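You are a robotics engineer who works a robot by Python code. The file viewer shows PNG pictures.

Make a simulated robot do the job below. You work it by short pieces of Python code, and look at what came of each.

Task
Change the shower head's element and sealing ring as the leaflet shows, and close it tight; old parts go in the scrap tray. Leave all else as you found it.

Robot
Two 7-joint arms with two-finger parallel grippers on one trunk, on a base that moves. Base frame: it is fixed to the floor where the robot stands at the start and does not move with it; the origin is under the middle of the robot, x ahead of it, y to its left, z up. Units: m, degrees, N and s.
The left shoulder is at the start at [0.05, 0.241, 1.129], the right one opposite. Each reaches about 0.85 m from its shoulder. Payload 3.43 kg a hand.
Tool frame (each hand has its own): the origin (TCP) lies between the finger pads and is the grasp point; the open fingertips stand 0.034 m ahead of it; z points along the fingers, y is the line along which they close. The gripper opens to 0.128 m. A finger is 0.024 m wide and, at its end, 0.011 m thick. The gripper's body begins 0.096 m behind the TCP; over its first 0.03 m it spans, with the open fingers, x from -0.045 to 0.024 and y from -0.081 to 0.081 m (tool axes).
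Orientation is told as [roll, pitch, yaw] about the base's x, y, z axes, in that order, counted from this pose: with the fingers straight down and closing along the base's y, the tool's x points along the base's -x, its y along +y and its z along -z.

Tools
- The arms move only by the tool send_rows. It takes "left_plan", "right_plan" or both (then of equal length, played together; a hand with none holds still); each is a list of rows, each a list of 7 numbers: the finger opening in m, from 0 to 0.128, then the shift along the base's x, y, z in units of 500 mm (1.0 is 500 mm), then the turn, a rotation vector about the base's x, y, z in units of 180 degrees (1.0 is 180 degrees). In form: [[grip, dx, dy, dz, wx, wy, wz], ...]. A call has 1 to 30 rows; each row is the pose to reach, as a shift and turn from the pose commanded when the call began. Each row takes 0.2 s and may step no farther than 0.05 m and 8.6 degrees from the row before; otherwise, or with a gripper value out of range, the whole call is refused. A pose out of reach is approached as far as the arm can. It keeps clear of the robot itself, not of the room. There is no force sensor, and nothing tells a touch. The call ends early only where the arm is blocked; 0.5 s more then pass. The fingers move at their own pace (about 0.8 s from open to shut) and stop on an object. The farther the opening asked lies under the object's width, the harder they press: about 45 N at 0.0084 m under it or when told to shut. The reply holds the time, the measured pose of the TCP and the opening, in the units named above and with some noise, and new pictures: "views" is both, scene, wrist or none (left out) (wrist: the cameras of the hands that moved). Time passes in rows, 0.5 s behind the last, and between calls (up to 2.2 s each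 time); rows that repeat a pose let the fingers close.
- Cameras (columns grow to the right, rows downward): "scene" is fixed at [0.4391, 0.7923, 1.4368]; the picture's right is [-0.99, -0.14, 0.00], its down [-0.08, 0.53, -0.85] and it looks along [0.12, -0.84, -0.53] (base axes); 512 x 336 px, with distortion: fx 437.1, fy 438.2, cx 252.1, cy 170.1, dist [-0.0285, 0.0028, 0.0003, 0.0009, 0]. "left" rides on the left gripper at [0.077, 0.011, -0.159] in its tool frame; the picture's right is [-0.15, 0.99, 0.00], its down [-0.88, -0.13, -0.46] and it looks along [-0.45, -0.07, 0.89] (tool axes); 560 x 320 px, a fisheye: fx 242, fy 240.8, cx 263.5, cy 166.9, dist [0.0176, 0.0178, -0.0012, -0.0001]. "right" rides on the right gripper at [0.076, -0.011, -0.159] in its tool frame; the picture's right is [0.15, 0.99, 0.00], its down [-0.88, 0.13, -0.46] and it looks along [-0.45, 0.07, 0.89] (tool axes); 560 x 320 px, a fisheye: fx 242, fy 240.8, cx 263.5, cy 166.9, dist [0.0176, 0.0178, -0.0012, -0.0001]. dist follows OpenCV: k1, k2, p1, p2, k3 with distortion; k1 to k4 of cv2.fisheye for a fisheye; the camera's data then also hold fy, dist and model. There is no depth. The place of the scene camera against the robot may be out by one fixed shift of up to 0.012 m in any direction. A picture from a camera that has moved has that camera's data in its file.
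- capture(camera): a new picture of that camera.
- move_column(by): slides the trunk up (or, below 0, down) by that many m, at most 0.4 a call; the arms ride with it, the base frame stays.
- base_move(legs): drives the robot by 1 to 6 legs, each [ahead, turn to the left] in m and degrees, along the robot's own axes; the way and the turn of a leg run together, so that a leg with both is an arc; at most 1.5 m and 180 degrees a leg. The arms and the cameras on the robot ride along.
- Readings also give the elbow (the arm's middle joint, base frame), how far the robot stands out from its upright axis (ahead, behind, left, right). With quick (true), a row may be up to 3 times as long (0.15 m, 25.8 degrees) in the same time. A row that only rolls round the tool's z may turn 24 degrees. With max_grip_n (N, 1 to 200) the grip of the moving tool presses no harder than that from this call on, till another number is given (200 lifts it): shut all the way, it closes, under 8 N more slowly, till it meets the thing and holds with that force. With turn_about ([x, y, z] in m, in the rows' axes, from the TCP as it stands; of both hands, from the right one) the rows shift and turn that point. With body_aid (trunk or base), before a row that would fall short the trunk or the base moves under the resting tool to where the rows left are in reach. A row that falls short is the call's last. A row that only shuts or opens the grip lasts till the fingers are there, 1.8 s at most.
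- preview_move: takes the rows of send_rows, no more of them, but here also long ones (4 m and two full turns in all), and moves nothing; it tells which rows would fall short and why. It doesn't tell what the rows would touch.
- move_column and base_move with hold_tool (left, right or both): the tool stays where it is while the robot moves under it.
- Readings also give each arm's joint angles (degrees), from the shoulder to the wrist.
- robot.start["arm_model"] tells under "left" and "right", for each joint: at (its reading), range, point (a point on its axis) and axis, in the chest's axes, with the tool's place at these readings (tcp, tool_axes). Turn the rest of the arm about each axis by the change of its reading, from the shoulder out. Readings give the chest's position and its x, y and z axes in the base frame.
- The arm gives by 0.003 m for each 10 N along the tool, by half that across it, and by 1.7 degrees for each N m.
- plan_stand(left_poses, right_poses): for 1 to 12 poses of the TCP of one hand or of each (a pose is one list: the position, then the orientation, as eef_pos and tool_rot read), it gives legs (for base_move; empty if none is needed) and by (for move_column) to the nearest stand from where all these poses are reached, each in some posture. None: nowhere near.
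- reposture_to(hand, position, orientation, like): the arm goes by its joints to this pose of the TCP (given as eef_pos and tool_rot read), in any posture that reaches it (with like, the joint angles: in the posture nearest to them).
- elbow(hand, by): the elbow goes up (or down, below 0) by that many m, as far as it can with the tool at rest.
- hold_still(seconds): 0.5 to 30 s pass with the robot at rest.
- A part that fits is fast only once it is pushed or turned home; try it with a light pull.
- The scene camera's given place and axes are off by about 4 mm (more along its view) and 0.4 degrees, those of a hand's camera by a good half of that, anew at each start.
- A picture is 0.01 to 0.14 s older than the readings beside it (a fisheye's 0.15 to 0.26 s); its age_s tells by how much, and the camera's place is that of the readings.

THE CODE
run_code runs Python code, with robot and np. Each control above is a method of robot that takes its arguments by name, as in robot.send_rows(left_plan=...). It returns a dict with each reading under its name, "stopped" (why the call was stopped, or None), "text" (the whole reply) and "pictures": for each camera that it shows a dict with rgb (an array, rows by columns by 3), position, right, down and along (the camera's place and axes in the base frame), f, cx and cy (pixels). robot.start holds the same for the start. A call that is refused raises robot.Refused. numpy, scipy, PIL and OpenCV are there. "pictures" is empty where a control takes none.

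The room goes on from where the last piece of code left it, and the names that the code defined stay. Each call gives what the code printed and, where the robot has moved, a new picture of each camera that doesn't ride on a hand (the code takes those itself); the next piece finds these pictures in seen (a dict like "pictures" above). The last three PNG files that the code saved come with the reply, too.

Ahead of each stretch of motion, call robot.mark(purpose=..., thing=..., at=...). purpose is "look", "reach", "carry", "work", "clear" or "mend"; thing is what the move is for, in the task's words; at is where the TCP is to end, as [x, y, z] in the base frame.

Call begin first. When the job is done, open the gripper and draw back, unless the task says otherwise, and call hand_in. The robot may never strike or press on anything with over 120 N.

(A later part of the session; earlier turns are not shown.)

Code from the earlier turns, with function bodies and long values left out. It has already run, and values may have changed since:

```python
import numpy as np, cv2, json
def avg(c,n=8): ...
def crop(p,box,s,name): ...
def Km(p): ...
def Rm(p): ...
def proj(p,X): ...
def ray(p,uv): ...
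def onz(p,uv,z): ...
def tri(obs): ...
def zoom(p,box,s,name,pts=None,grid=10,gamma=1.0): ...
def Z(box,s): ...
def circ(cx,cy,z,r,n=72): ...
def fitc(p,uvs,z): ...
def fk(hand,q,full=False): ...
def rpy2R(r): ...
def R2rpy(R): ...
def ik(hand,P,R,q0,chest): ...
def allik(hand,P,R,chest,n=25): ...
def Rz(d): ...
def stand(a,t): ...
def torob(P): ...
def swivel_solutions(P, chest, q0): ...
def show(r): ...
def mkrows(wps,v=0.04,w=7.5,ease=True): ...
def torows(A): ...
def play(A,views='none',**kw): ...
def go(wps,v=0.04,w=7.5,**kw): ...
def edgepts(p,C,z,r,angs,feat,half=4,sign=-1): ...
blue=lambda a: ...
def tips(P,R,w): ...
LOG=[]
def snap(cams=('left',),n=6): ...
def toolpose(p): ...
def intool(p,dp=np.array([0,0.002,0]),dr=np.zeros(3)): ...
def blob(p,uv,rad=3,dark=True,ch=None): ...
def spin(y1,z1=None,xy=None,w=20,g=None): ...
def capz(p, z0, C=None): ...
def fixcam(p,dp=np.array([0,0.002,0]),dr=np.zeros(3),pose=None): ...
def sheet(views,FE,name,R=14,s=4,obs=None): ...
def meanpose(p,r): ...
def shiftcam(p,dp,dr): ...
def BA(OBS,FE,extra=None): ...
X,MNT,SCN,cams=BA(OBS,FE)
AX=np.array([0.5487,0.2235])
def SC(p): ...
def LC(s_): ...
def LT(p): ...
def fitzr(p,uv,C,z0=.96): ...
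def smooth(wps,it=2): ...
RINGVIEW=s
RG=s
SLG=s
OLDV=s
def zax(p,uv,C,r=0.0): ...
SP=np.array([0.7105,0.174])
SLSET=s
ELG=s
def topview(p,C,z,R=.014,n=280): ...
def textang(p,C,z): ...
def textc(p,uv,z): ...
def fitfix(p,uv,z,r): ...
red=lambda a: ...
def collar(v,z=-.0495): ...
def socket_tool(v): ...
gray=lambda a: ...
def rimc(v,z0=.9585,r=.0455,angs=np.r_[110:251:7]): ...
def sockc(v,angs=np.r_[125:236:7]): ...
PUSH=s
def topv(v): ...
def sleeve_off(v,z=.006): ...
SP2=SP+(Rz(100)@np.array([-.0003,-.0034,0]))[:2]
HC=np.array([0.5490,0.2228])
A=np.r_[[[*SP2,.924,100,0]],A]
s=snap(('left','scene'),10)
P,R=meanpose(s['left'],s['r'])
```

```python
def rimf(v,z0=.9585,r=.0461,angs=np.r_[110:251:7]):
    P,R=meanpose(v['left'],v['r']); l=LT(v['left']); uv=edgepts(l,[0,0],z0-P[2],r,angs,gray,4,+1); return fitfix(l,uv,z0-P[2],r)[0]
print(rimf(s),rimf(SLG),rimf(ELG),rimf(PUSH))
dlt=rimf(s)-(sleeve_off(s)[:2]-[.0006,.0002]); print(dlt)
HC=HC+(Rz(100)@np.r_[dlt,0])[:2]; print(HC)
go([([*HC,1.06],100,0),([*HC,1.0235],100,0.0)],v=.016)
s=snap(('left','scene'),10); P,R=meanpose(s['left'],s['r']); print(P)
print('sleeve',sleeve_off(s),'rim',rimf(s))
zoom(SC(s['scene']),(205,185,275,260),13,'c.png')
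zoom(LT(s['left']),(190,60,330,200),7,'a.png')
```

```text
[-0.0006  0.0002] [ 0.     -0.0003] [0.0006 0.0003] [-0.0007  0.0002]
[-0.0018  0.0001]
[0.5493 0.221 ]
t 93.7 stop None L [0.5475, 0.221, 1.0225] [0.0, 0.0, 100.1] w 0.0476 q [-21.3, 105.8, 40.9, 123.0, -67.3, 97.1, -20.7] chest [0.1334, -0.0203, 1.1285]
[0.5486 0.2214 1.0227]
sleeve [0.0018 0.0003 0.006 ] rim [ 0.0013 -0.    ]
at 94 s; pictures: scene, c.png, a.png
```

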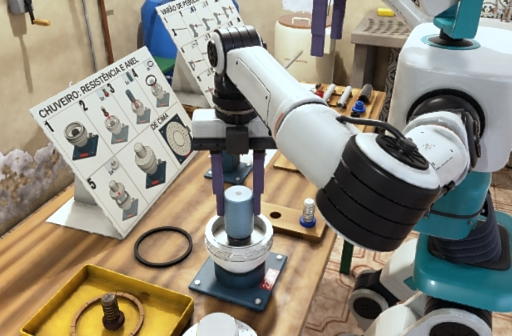

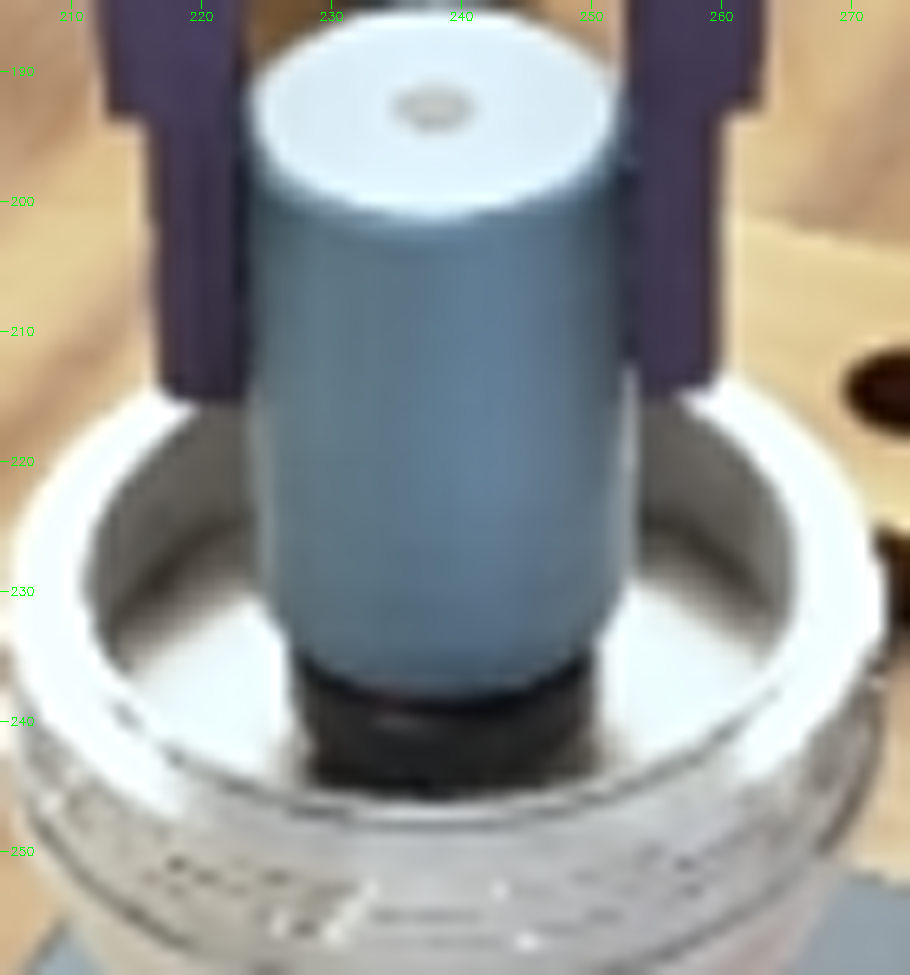

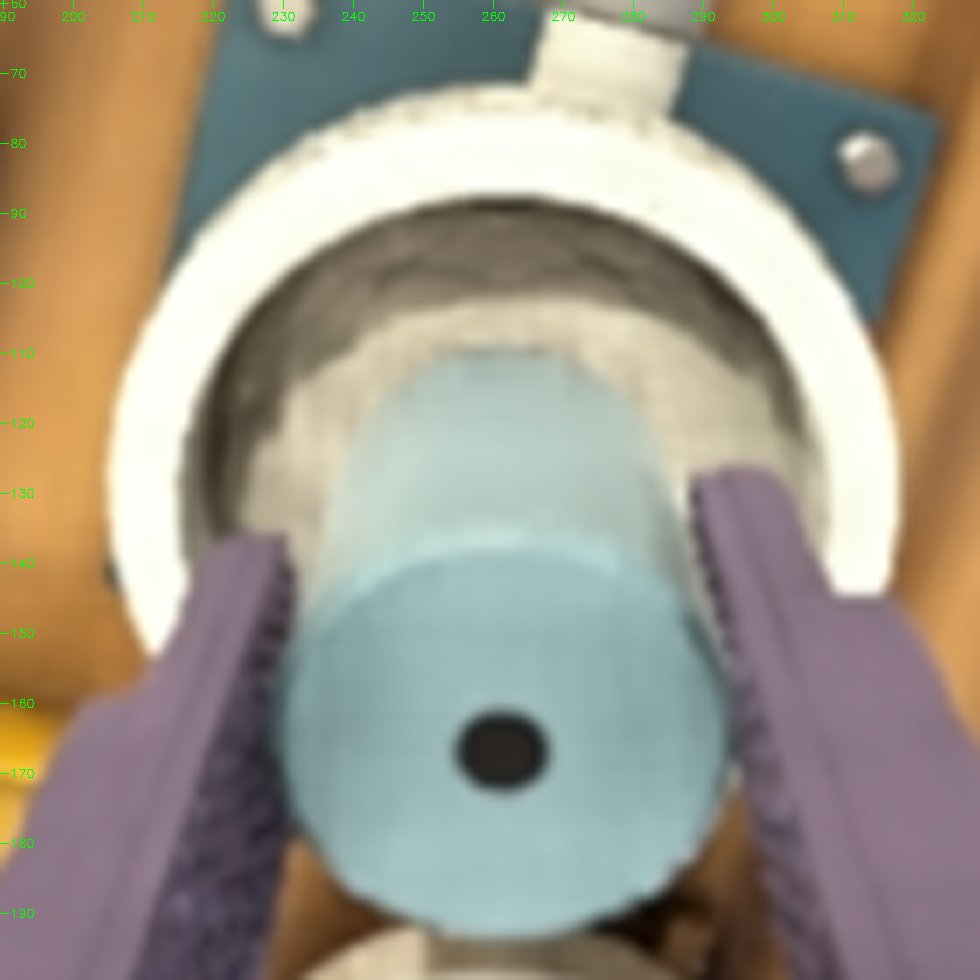

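```python
robot.mark(purpose='work',thing='push the sleeve home',at=[*AX,1.004])
play([[*HC,z,100,0.0] for z in [1.020,1.016,1.012,1.008,1.004,1.0005,0.998]])
s=snap(('left','scene'),12); P,R=meanpose(s['left'],s['r']); print(P)
print('sleeve',sleeve_off(s),'rim',rimf(s))
print('hole now',blob(s['scene'],(238,203),4),'orig',blob(RINGVIEW['scene'],(238,203),4),blob(SLG['scene'],(238,203),4))
zoom(SC(s['scene']),(205,185,275,260),13,'c.png')
zoom(SC(SLG['scene']),(205,185,275,260),13,'b.png')
```

```text
t 95.3 stop None L [0.5488, 0.2205, 1.0033] [-0.1, -0.2, 100.2] w 0.0476 q [-22.9, 105.0, 39.1, 124.4, -69.9, 94.7, -20.4] chest [0.1333, -0.0194, 1.1299]
[0.5486 0.2203 1.0039]
sleeve [0.0018 0.0003 0.006 ] rim [0.0011 0.0001]
hole now [238.11   202.8568] orig [238.1888 203.1971] [238.1361 202.9576]
at 95 s; pictures: scene, c.png, b.png
```

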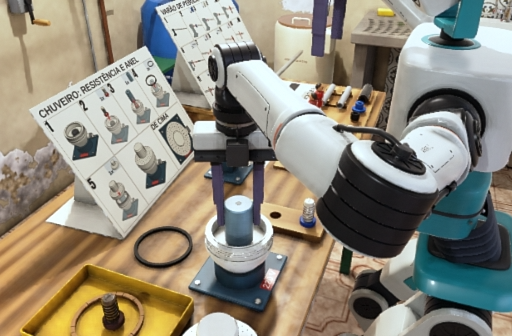

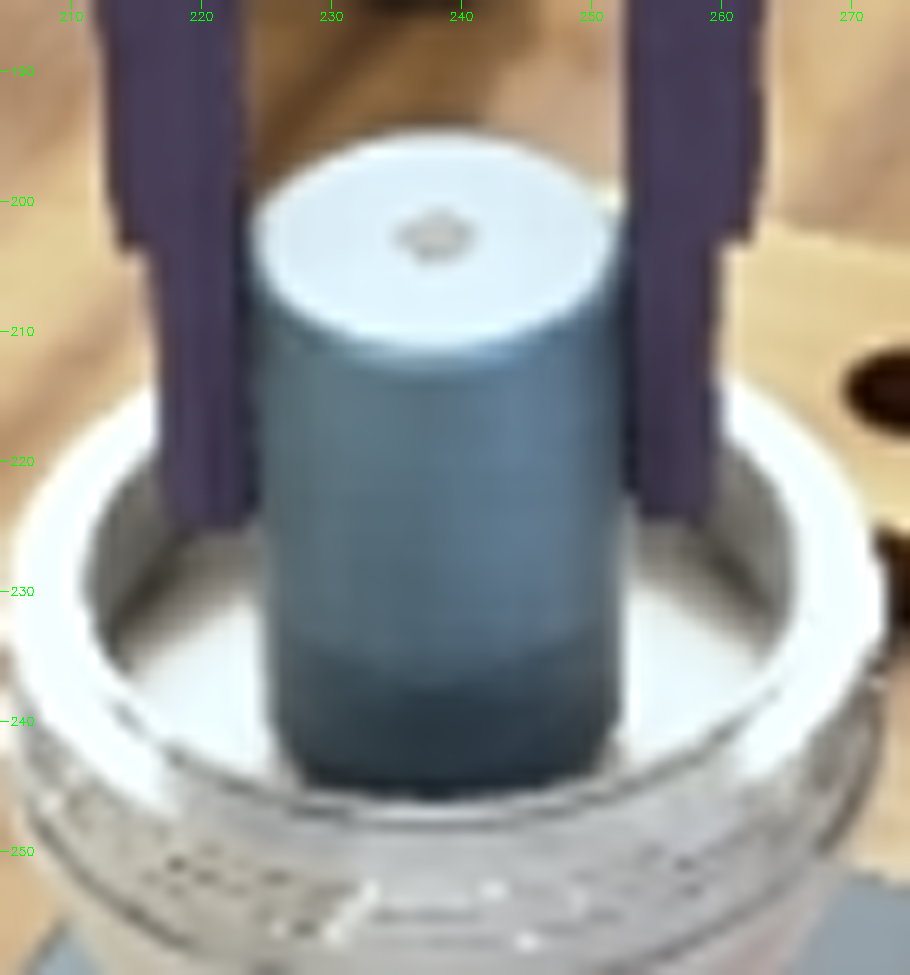

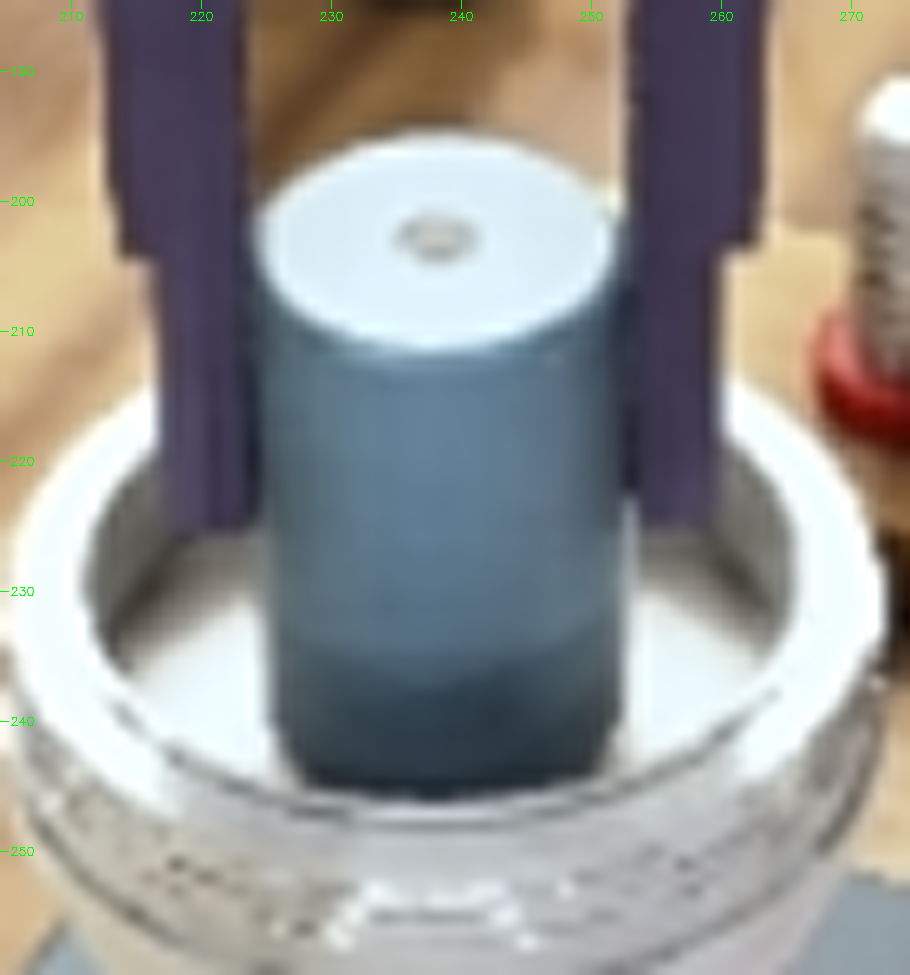

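```python
play([[*HC,z,100,0.0] for z in [1.002,1.0058]])
s=snap(('left','scene'),16); P,R=meanpose(s['left'],s['r']); print(P)
print('hole now',blob(s['scene'],(238,203),4),'pressed',blob(LOG[-2]['scene'],(238,203),4))
```

```text
t 95.9 stop None L [0.5488, 0.2206, 1.0034] [-0.1, -0.1, 100.2] w 0.0476 q [-22.4, 104.8, 39.0, 124.6, -69.8, 95.0, -20.3] chest [0.134, -0.0189, 1.1289]
[0.5486 0.2204 1.004 ]
hole now [238.103  202.8543] pressed [238.11   202.8568]
at 96 s; pictures: scene
```

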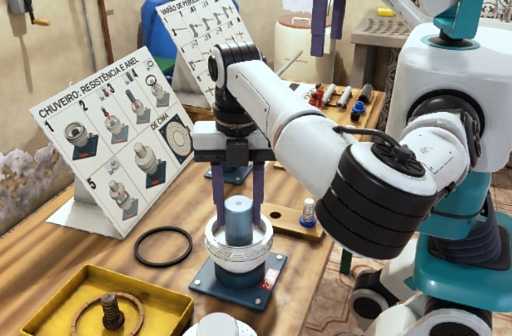

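```python
def ringfit(v,ztop,angs=np.r_[95:266:8],C0=(0,0)):
    P,R=meanpose(v['left'],v['r']); l=LT(v['left']); z=ztop-P[2]
    uv=edgepts(l,C0,z-.003,.057,angs,gray,5,+1); 
    # near side silhouette is the lower edge, sides the upper
    return fitc(l,uv,z-.005),fitfix(l,uv,z-.005,.057),P
o=ringfit(SLSET,.856); print(o); RN=o[2][:2]+(Rz(100)@np.r_[o[1][0],0])[:2]; print(RN)
robot.mark(purpose='clear',thing='sleeve',at=[*AX,1.07])
play([[*HC,1.0042,100,0],[*HC,1.0042,100,.08]],max_grip_n=200)
RN=RN+[.0015,0]
robot.mark(purpose='reach',thing='new sealing ring',at=[*RN,0.885])
A=mkrows(smooth([([*HC,1.08],100,.128),([.63,.2,1.08],100,.128),([*RN,1.03],100,.128),([*RN,.905],100,.128)]),v=.04)
A[:,4]=np.where(np.arange(len(A))>=1,.128,.08)
print(A.round(3)); play(A)
s=snap(('left','scene'),10); P,R=meanpose(s['left'],s['r']); print(P)
print(ringfit(s,.856)); print('sleeve hole',blob(s['scene'],(238,203),4))
zoom(LT(s['left']),(150,50,380,230),6,'a.png',pts=circ(0,0,.856-P[2],.057))
zoom(SC(s['scene']),(100,170,300,290),7,'c.png')
```

```text
((array([0.0028, 0.002 ]), np.float64(0.05811055650765955), np.float64(0.0002432589640289017)), (array([0.0014, 0.002 ]), np.float64(0.0005)), array([0.7104, 0.1745, 0.919 ]))
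[0.7081 0.1755]
t 96.8 stop None L [0.5474, 0.2199, 1.0033] [-0.1, -0.1, 100.2] w 0.0797 q [-22.3, 104.7, 39.0, 124.8, -69.8, 95.0, -20.2] chest [0.1336, -0.0189, 1.1292]
[[  0.549   0.221   1.021 100.      0.08 ]
 [  0.551   0.221   1.054 100.      0.128]
 [  0.575   0.214   1.079 100.      0.128]
 [  0.612   0.205   1.078 100.      0.128]
 [  0.647   0.195   1.067 100.      0.128]
 [  0.679   0.185   1.049 100.      0.128]
 [  0.701   0.178   1.019 100.      0.128]
 [  0.709   0.176   0.982 100.      0.128]
 [  0.71    0.176   0.943 100.      0.128]
 [  0.71    0.176   0.916 100.      0.128]
 [  0.71    0.176   0.905 100.      0.128]]
t 99.4 stop None L [0.7084, 0.174, 0.9038] [0.3, 0.0, 100.2] w 0.1281 q [-56.4, 131.4, 41.9, 89.9, -66.8, 70.2, -35.6] chest [0.1341, -0.0186, 1.1307]
[0.708  0.1737 0.9048]
((array([ 0.0026, -0.0011]), np.float64(0.05828318414743925), np.float64(0.0002290122499936638)), (array([ 0.001 , -0.0011]), np.float64(0.0005)), array([0.708 , 0.1737, 0.9048]))
sleeve hole [238.0257 202.8941]
at 99 s; pictures: scene, a.png, c.png
```

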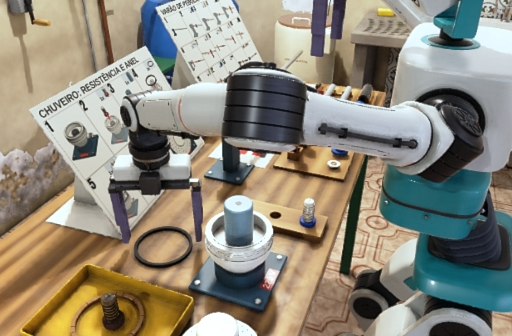

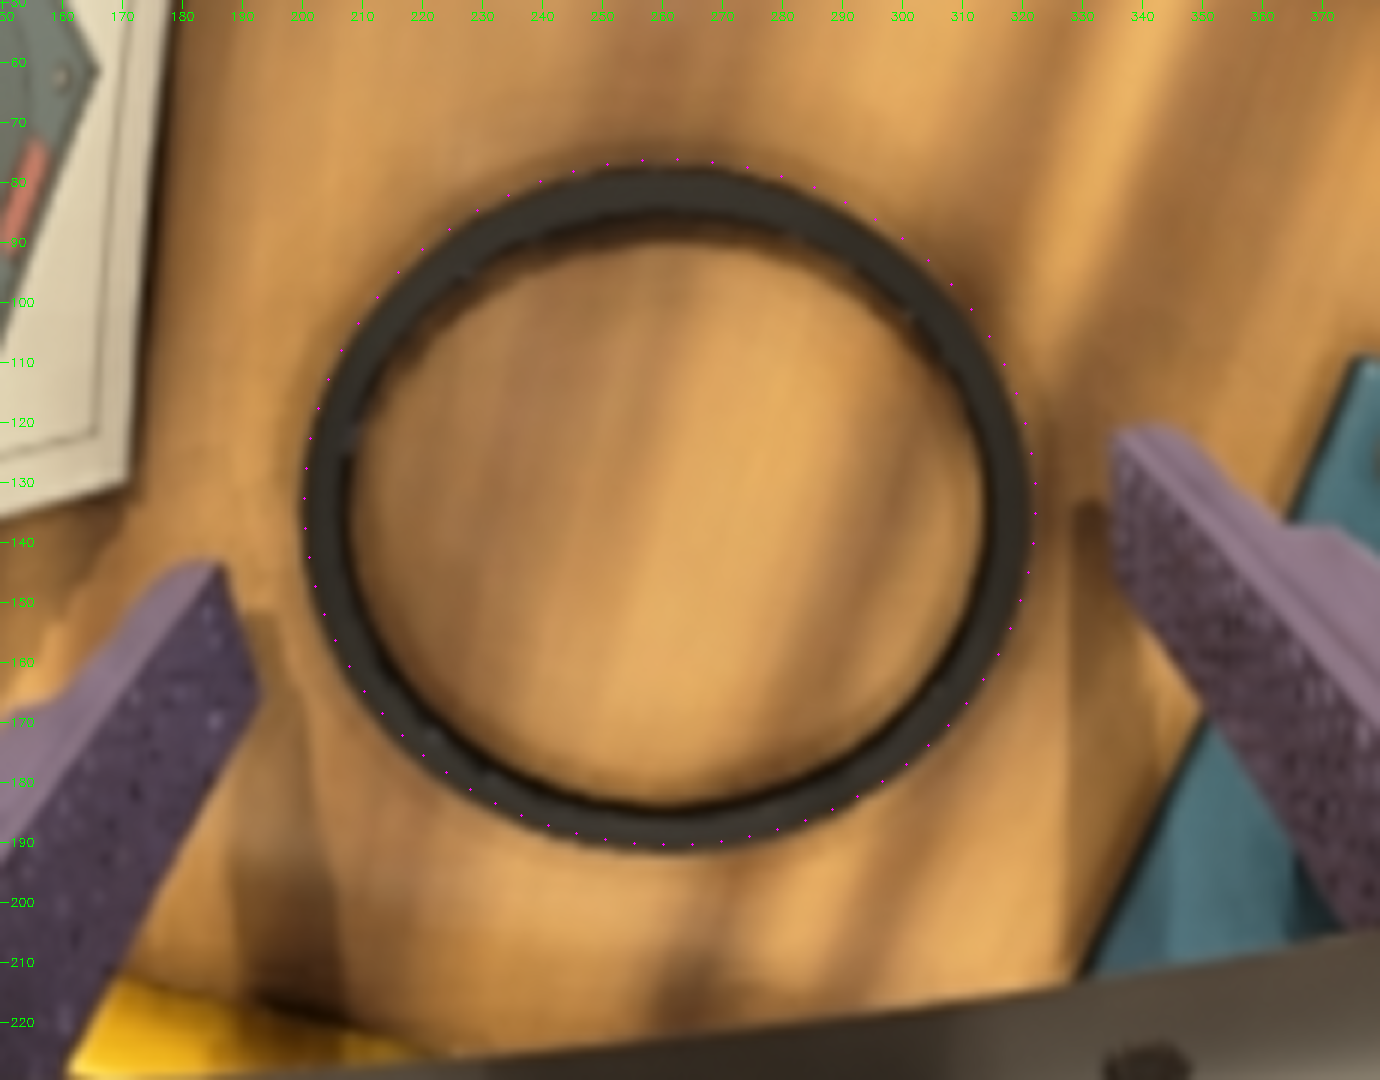

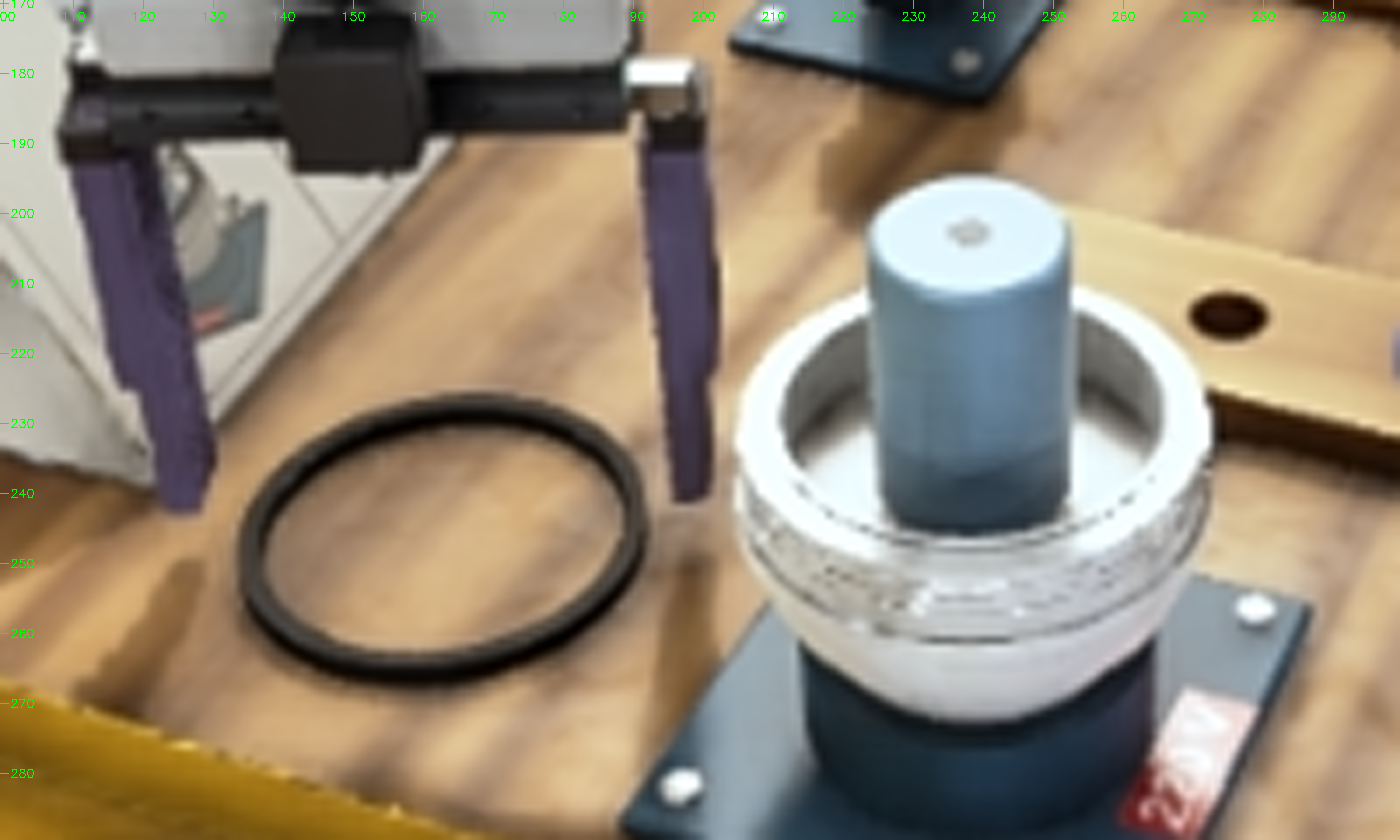

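```python
RN=RN+[.0006,.0015]
play(np.r_[mkrows([([*RN,.8845],100,.128)],v=.008)])
s=snap(('left','scene'),8); P,R=meanpose(s['left'],s['r']); print(P)
o=ringfit(s,.856,np.r_[105:256:8]); print(o)
if abs(o[1][0][1])<.003 and abs(o[1][0][0])<.004 and P[2]<.8852:
    play([[*RN,.8845,100,0.0]],max_grip_n=20)
    s=snap(('left','scene'),8); P,R=meanpose(s['left'],s['r']); print(P); print(ringfit(s,.856,np.r_[110:251:8]))
zoom(LT(s['left']),(160,60,370,230),6,'a.png',pts=circ(0,0,-.0275,.057))
zoom(SC(s['scene']),(110,200,220,280),11,'c.png')
```

```text
t 100.7 stop None L [0.7084, 0.1756, 0.8848] [0.0, 0.0, 100.3] w 0.128 q [-57.9, 132.1, 39.6, 89.7, -66.9, 66.5, -36.0] chest [0.1333, -0.0191, 1.1314]
[0.7083 0.1763 0.8844]
((array([0.0004, 0.0004]), np.float64(0.05866342501135435), np.float64(0.00022776784961068191)), (array([-0.0017,  0.0005]), np.float64(0.0005)), array([0.7083, 0.1763, 0.8844]))
t 102.1 stop None L [0.7086, 0.1753, 0.8848] [0.0, 0.0, 100.3] w 0.1133 q [-57.9, 132.2, 39.6, 89.7, -66.8, 66.5, -35.9] chest [0.1333, -0.0191, 1.1313]
[0.7085 0.176  0.8845]
((array([ 0.0007, -0.    ]), np.float64(0.058330463650892374), np.float64(0.000195995527223549)), (array([-0.001,  0.   ]), np.float64(0.0004)), array([0.7085, 0.176 , 0.8845]))
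at 102 s; pictures: scene, a.png, c.png
```

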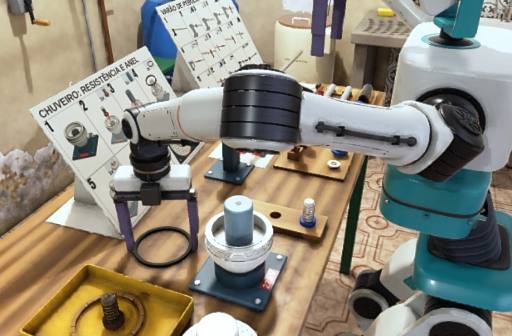

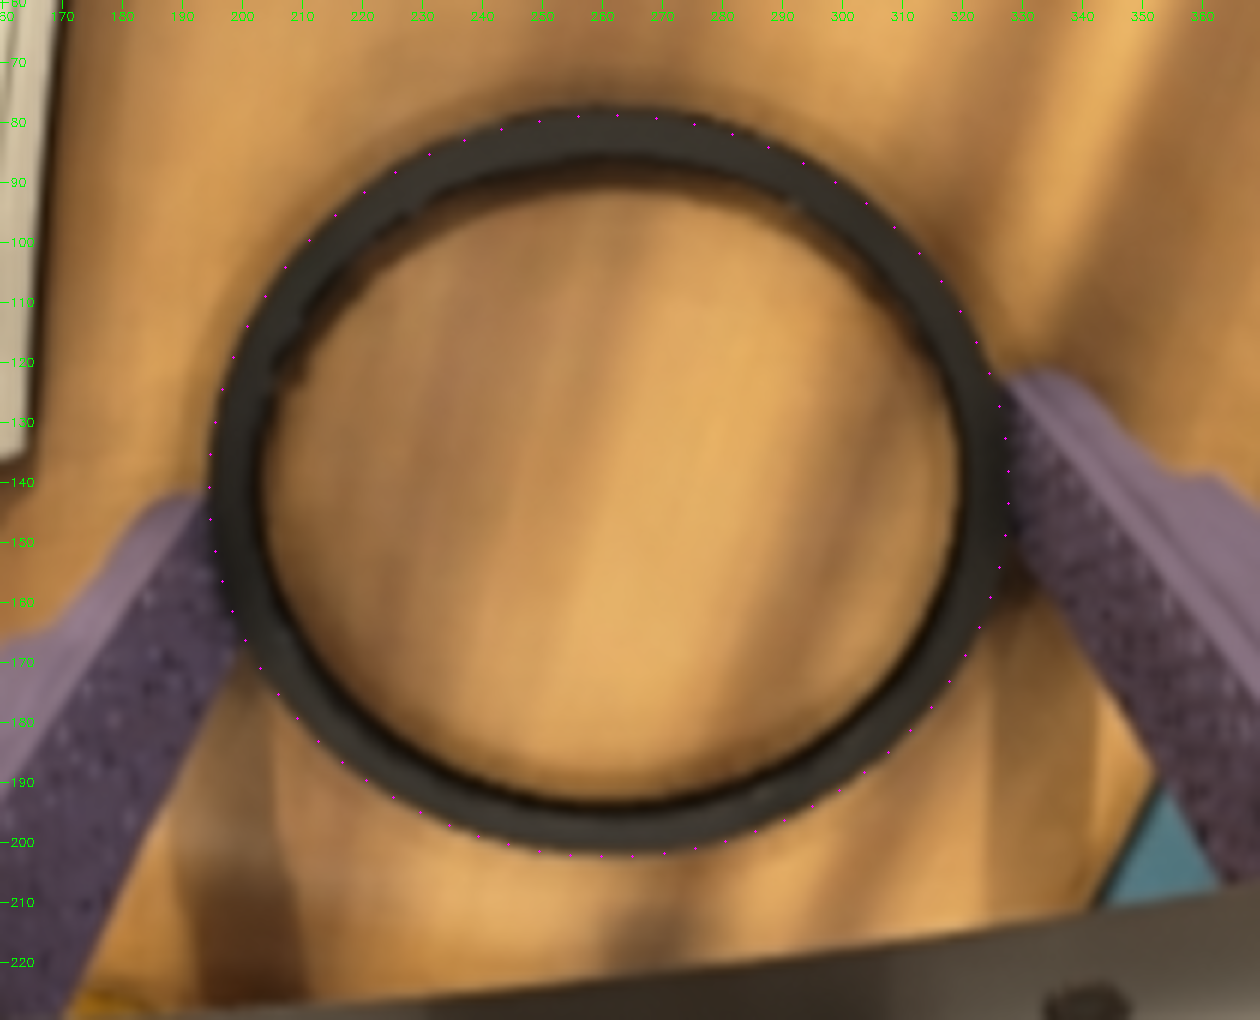

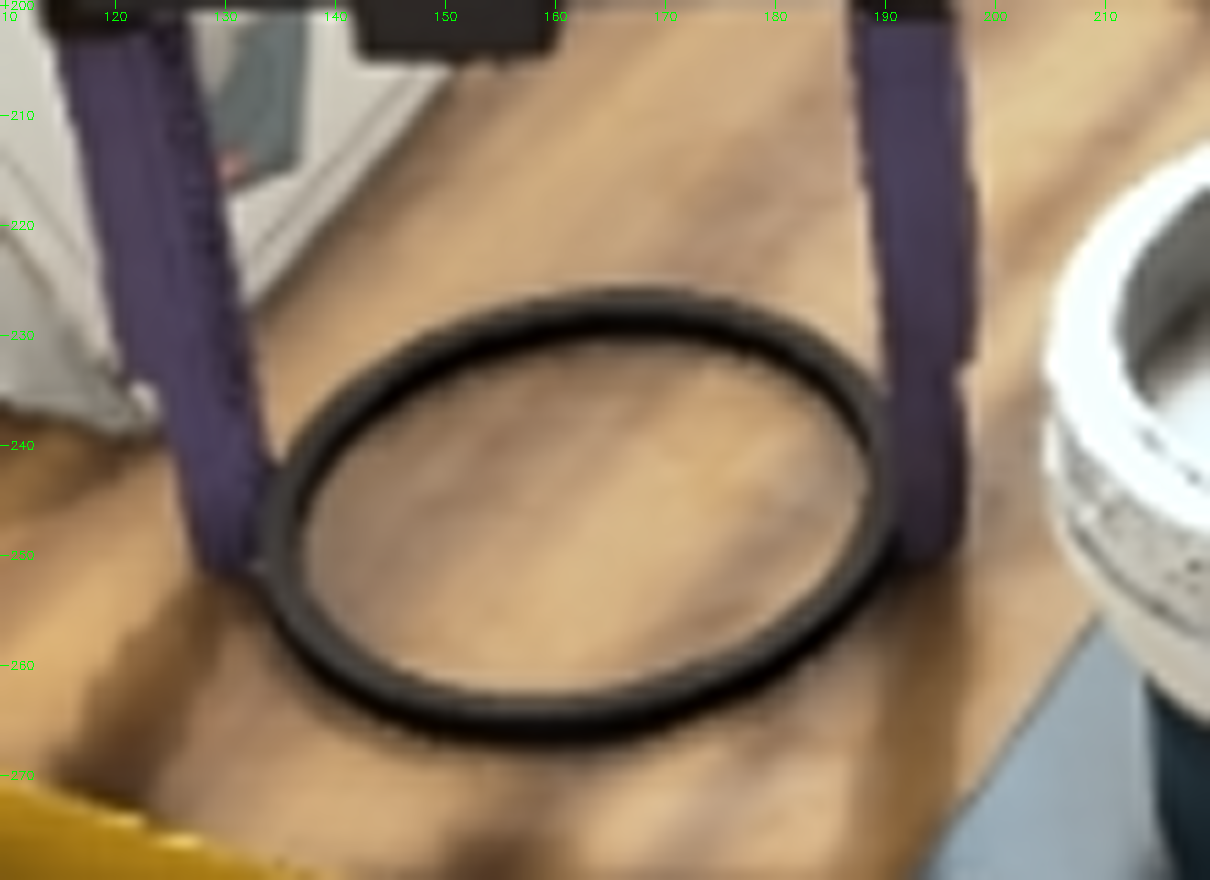

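```python
HC=np.array([0.5492,0.2226])
robot.mark(purpose='carry',thing='new sealing ring onto the rim',at=[*AX,0.992])
A=mkrows(smooth([([*RN,1.03],100,0),([.66,.19,1.08],100,0),([*HC,1.085],100,0),([*HC,1.04],100,0),([*HC,1.004],100,0)]),v=.033)
A=np.r_[[[*RN,.888,100,0]],A]
print(A.round(3)); play(A)
s=snap(('left','scene'),10); P,R=meanpose(s['left'],s['r']); print(P)
oldlift=[x for x in LOG if abs(x['cmd']['p'][2]-1.004)<1e-5 and abs(x['r']['left_width']-.113)<.001][0]
def sleeve_abs(v):
    P,R=meanpose(v['left'],v['r']); return sleeve_off(v,1.01-P[2])
print('sleeve in tool now',sleeve_abs(s),'old grip',sleeve_abs(RG),'old lifted',sleeve_abs(oldlift))
zoom(LT(s['left']),(160,60,370,230),6,'a.png',pts=circ(0,0,-.0275,.057))
zoom(SC(s['scene']),(180,190,300,280),12,'c.png')
```

```text
[[  0.71    0.177   0.888 100.      0.   ]
 [  0.71    0.177   0.899 100.      0.   ]
 [  0.71    0.177   0.926 100.      0.   ]
 [  0.71    0.177   0.958 100.      0.   ]
 [  0.708   0.177   0.99  100.      0.   ]
 [  0.703   0.179   1.021 100.      0.   ]
 [  0.69    0.182   1.05  100.      0.   ]
 [  0.666   0.189   1.069 100.      0.   ]
 [  0.636   0.197   1.079 100.      0.   ]
 [  0.606   0.206   1.082 100.      0.   ]
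 [  0.575   0.215   1.082 100.      0.   ]
 [  0.549   0.223   1.068 100.      0.   ]
 [  0.549   0.223   1.036 100.      0.   ]
 [  0.549   0.223   1.014 100.      0.   ]
 [  0.549   0.223   1.004 100.      0.   ]]
t 105.6 stop None L [0.5484, 0.2198, 1.0036] [0.0, 0.0, 100.4] w 0.1131 q [-18.1, 106.7, 33.7, 124.2, -68.5, 92.9, -21.2] chest [0.1339, -0.019, 1.1285]
[0.5484 0.2206 1.0042]
sleeve in tool now [0.0016 0.001  0.0058] old grip [-0.0003  0.0018  0.0182] old lifted [0.0008 0.0006 0.0053]
at 106 s; pictures: scene, a.png, c.png
```

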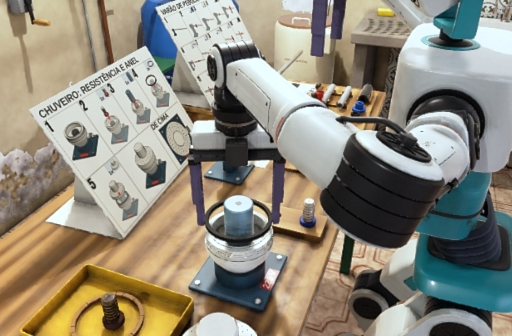

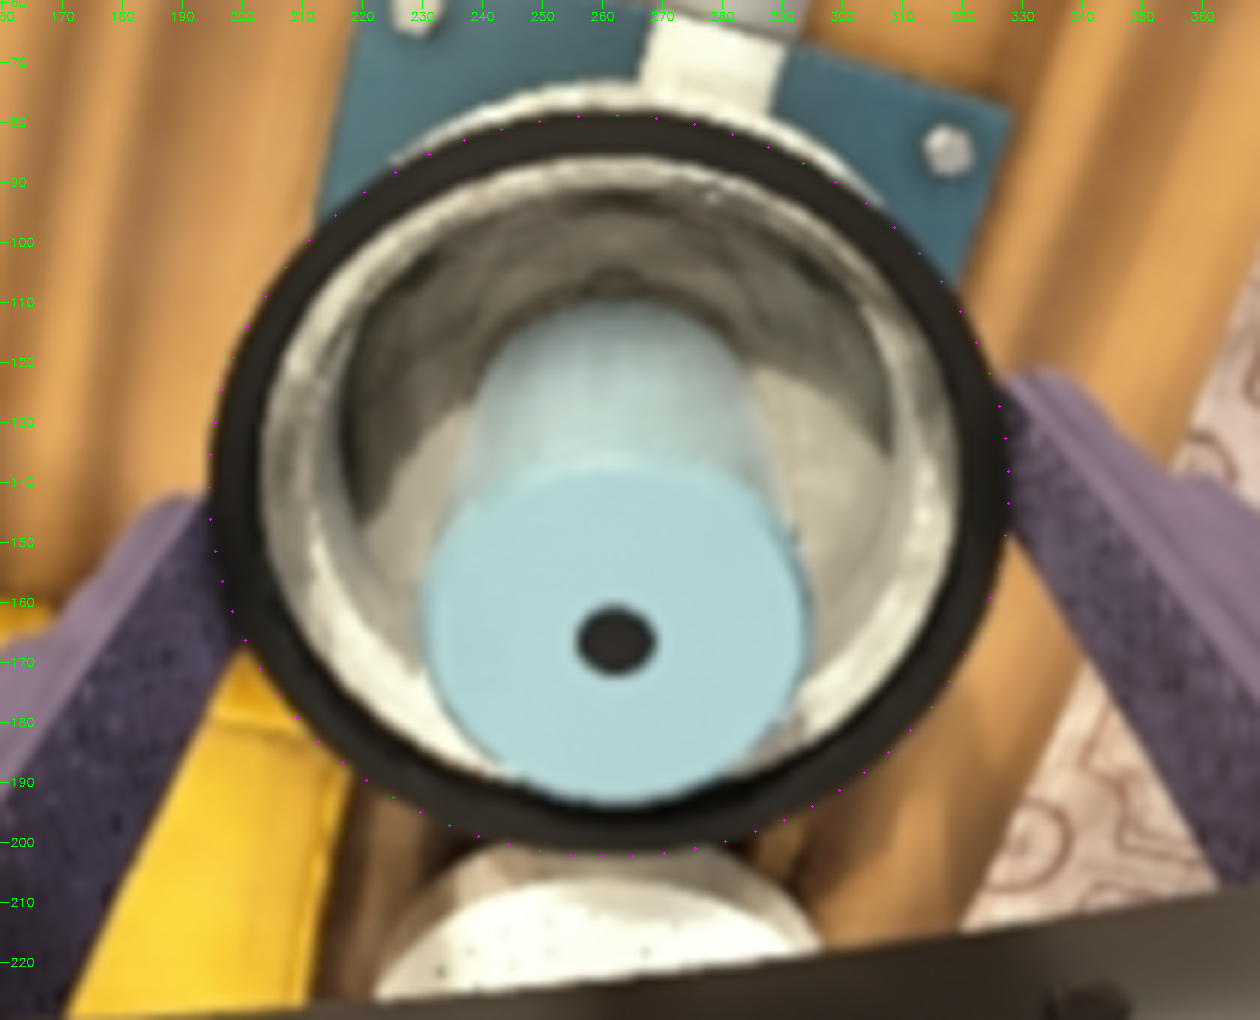

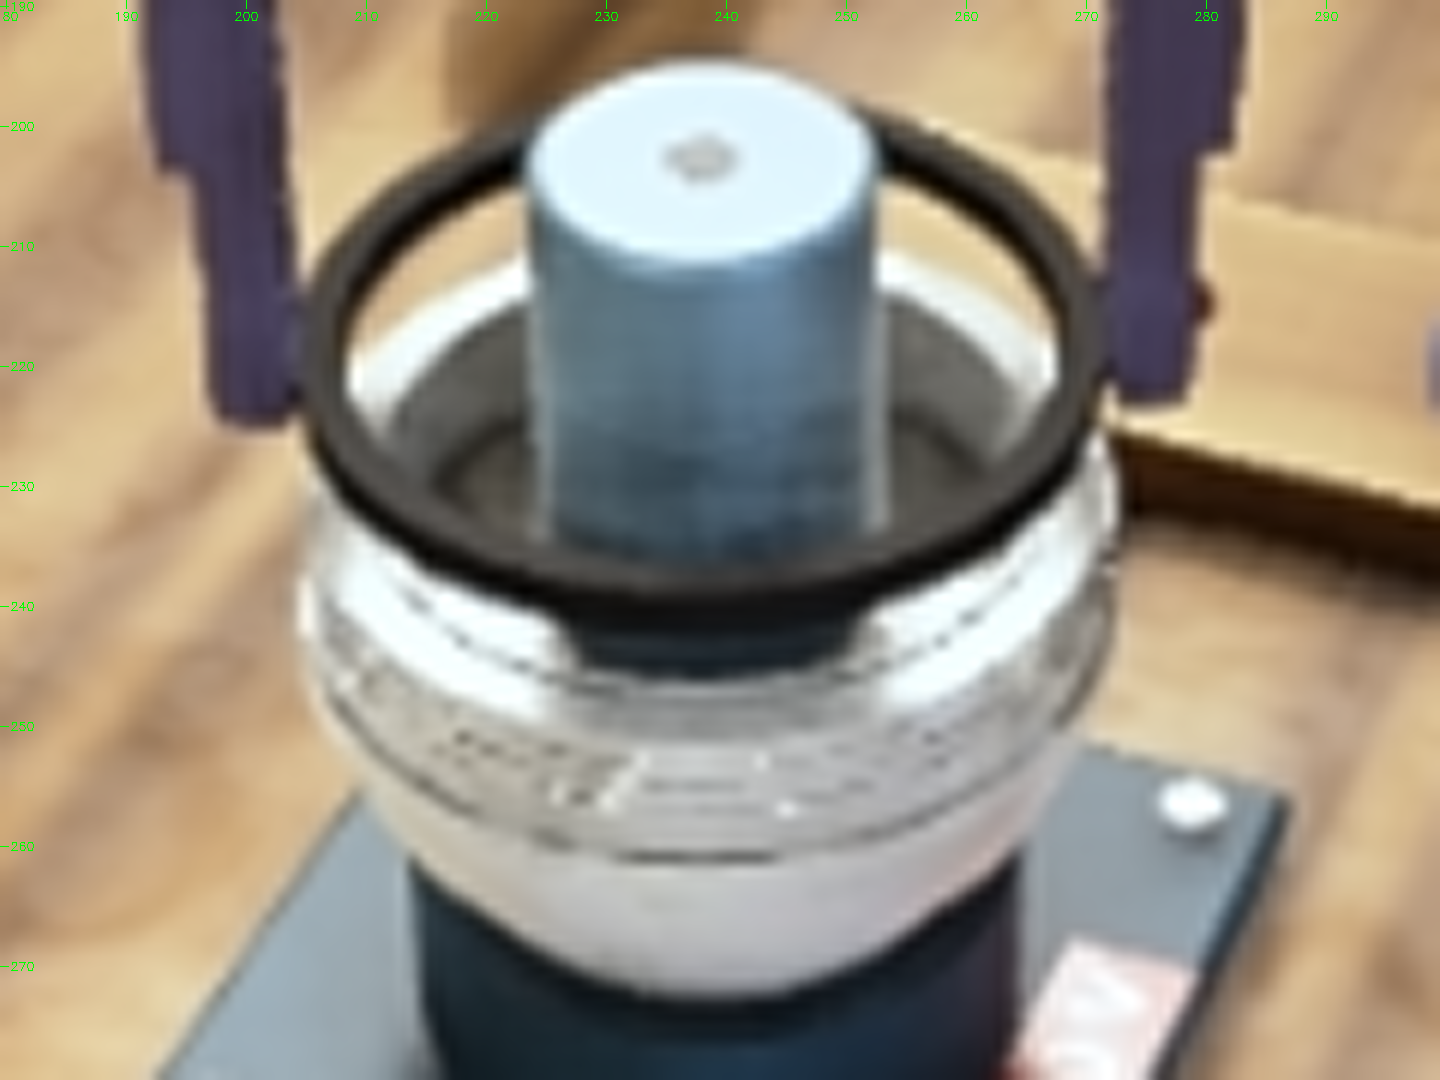

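```python
def bolts_tool(v):
    P,R=meanpose(v['left'],v['r']); l=LT(v['left']); lc=LC(v); out=[]
    for k in ['b4','b1']:
        uv=blob(v['left'],proj(lc,X[k])[0],6,dark=False); out.append(onz(l,uv,.8615-P[2])[0,:2])
    return np.array(out)
def ring_in(v,z,sign):
    l=LT(v['left']); uv=edgepts(l,[0,0],z,.050,np.r_[100:261:6],gray,4,sign); return fitc(l,uv,z)
for nm,v in [('RG',RG),('oldlift',oldlift),('now',s)]:
    print(nm,meanpose(v['left'],v['r'])[0],bolts_tool(v).ravel(),bolts_tool(v).mean(0))
print(ring_in(s,-.0285,-1))
pts=np.r_[circ(0,0,-.0285,.057),circ(0,0,-.0285,.050)]
zoom(LT(RG['left']),(180,60,345,215),8,'a.png',pts=pts)
zoom(LT(s['left']),(180,60,345,215),8,'b.png',pts=pts,gamma=.6)
```

```text
RG [0.549  0.2232 0.9918] [-0.076  -0.0288 -0.03    0.076 ] [-0.053   0.0236]
oldlift [0.5483 0.2234 1.0047] [-0.0756 -0.03   -0.0299  0.0753] [-0.0528  0.0227]
now [0.5484 0.2206 1.0042] [-0.0735 -0.029  -0.028   0.0753] [-0.0508  0.0232]
(array([-0.002 ,  0.0002]), np.float64(0.04946054202944278), np.float64(0.0004066170508742158))
at 106 s; pictures: a.png, b.png
```

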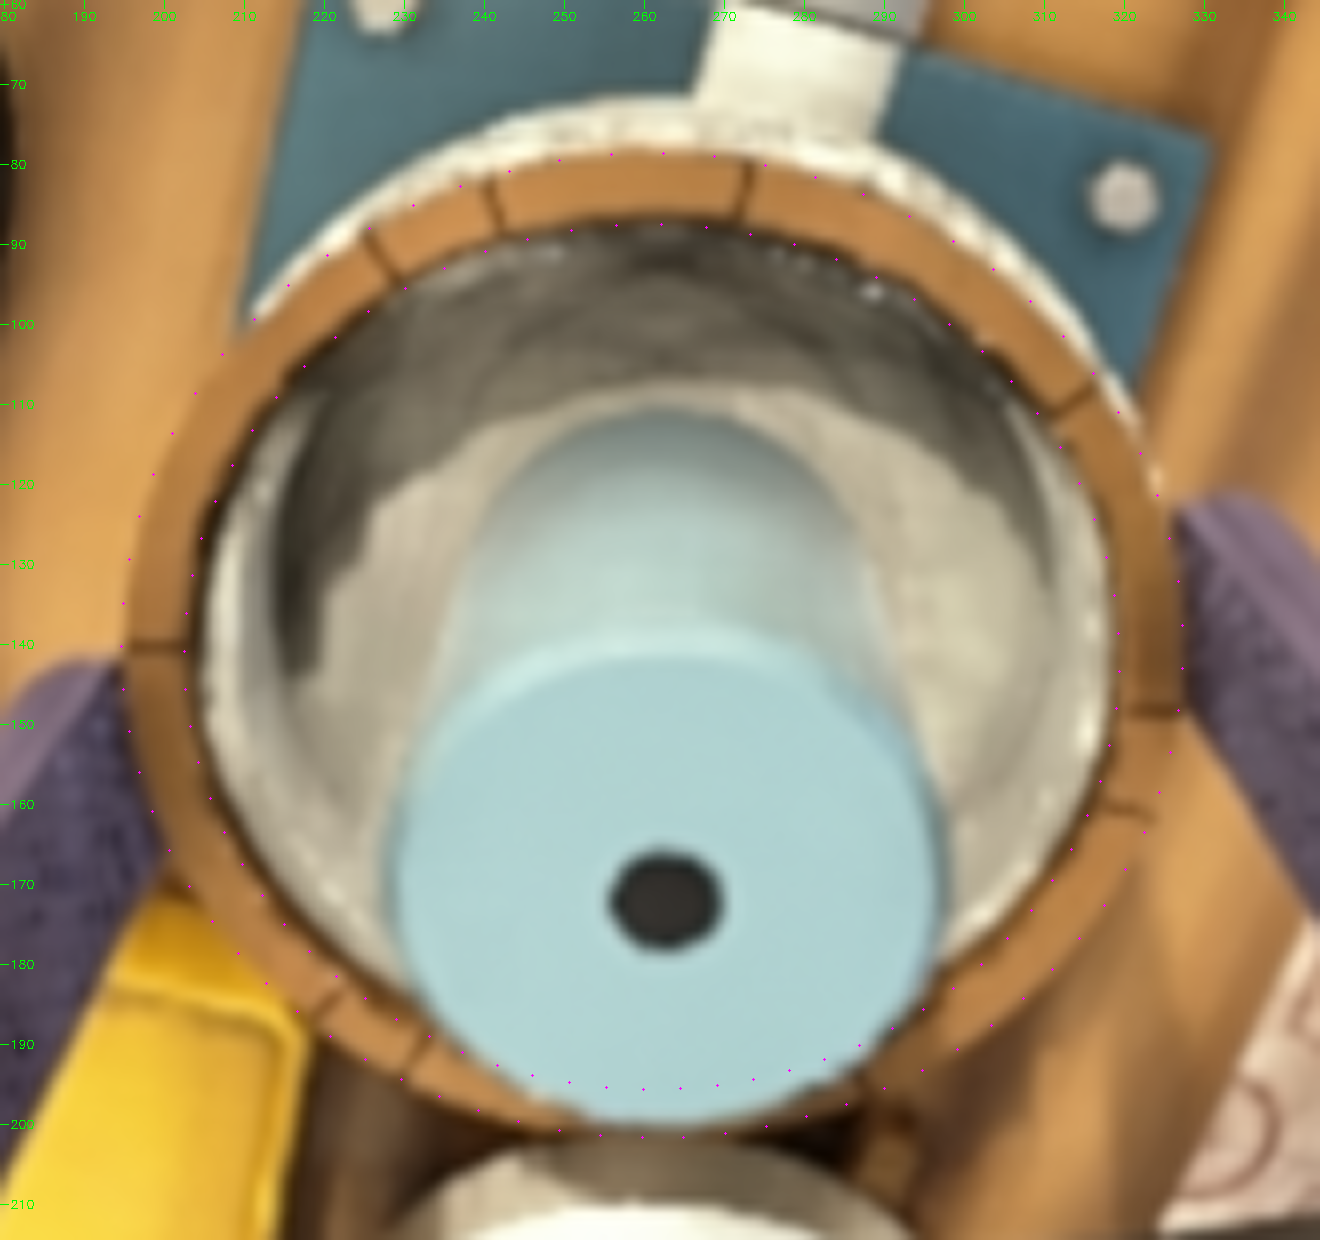

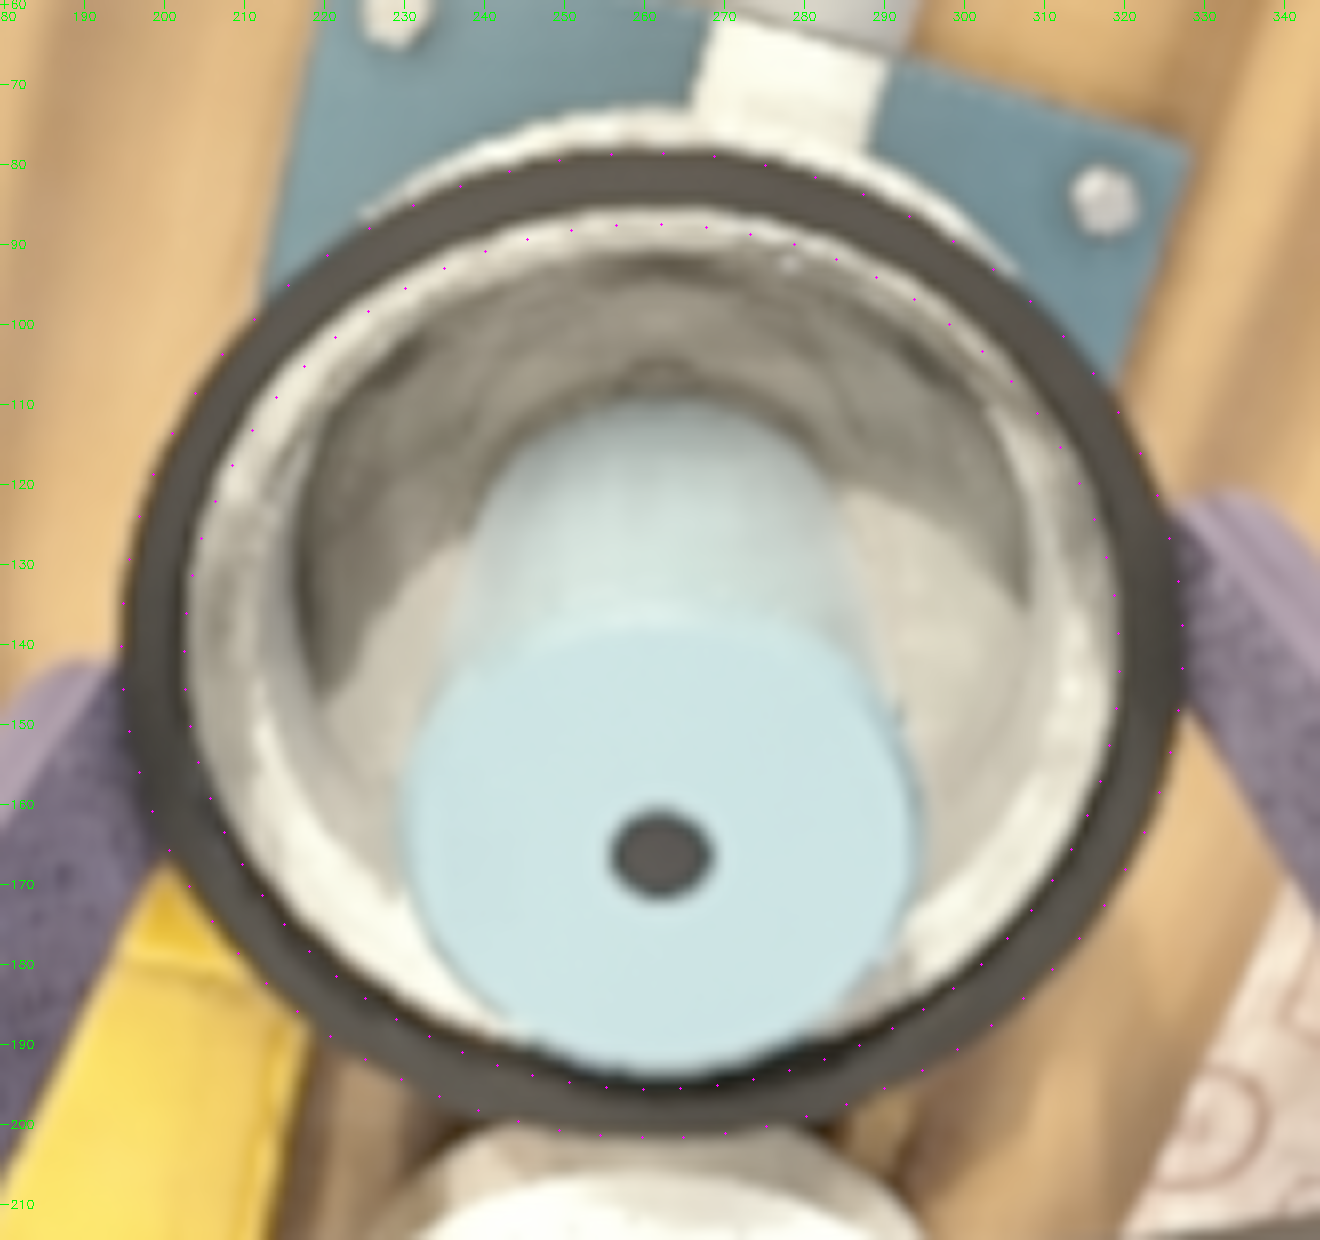

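```python
HC=HC+(Rz(100)@np.array([.0026,-.0002,0]))[:2]
play([[*HC,1.001,100,0],[*HC,.997,100,0]])
s=snap(('left','scene'),10); P,R=meanpose(s['left'],s['r']); print(P)
err=bolts_tool(s).mean(0)-bolts_tool(RG).mean(0)+[.0005,0]; print(err)
zoom(LT(s['left']),(180,60,345,215),8,'b.png',pts=pts,gamma=.6)
zoom(SC(s['scene']),(180,190,300,280),12,'c.png')
```

```text
t 106.2 stop None L [0.5484, 0.2235, 0.9962] [0.0, 0.0, 100.4] w 0.1131 q [-18.1, 105.5, 32.8, 124.8, -69.9, 92.7, -21.3] chest [0.1339, -0.0189, 1.1285]
[0.5488 0.2241 0.9969]
[ 0.     -0.0005]
at 106 s; pictures: scene, b.png, c.png
```

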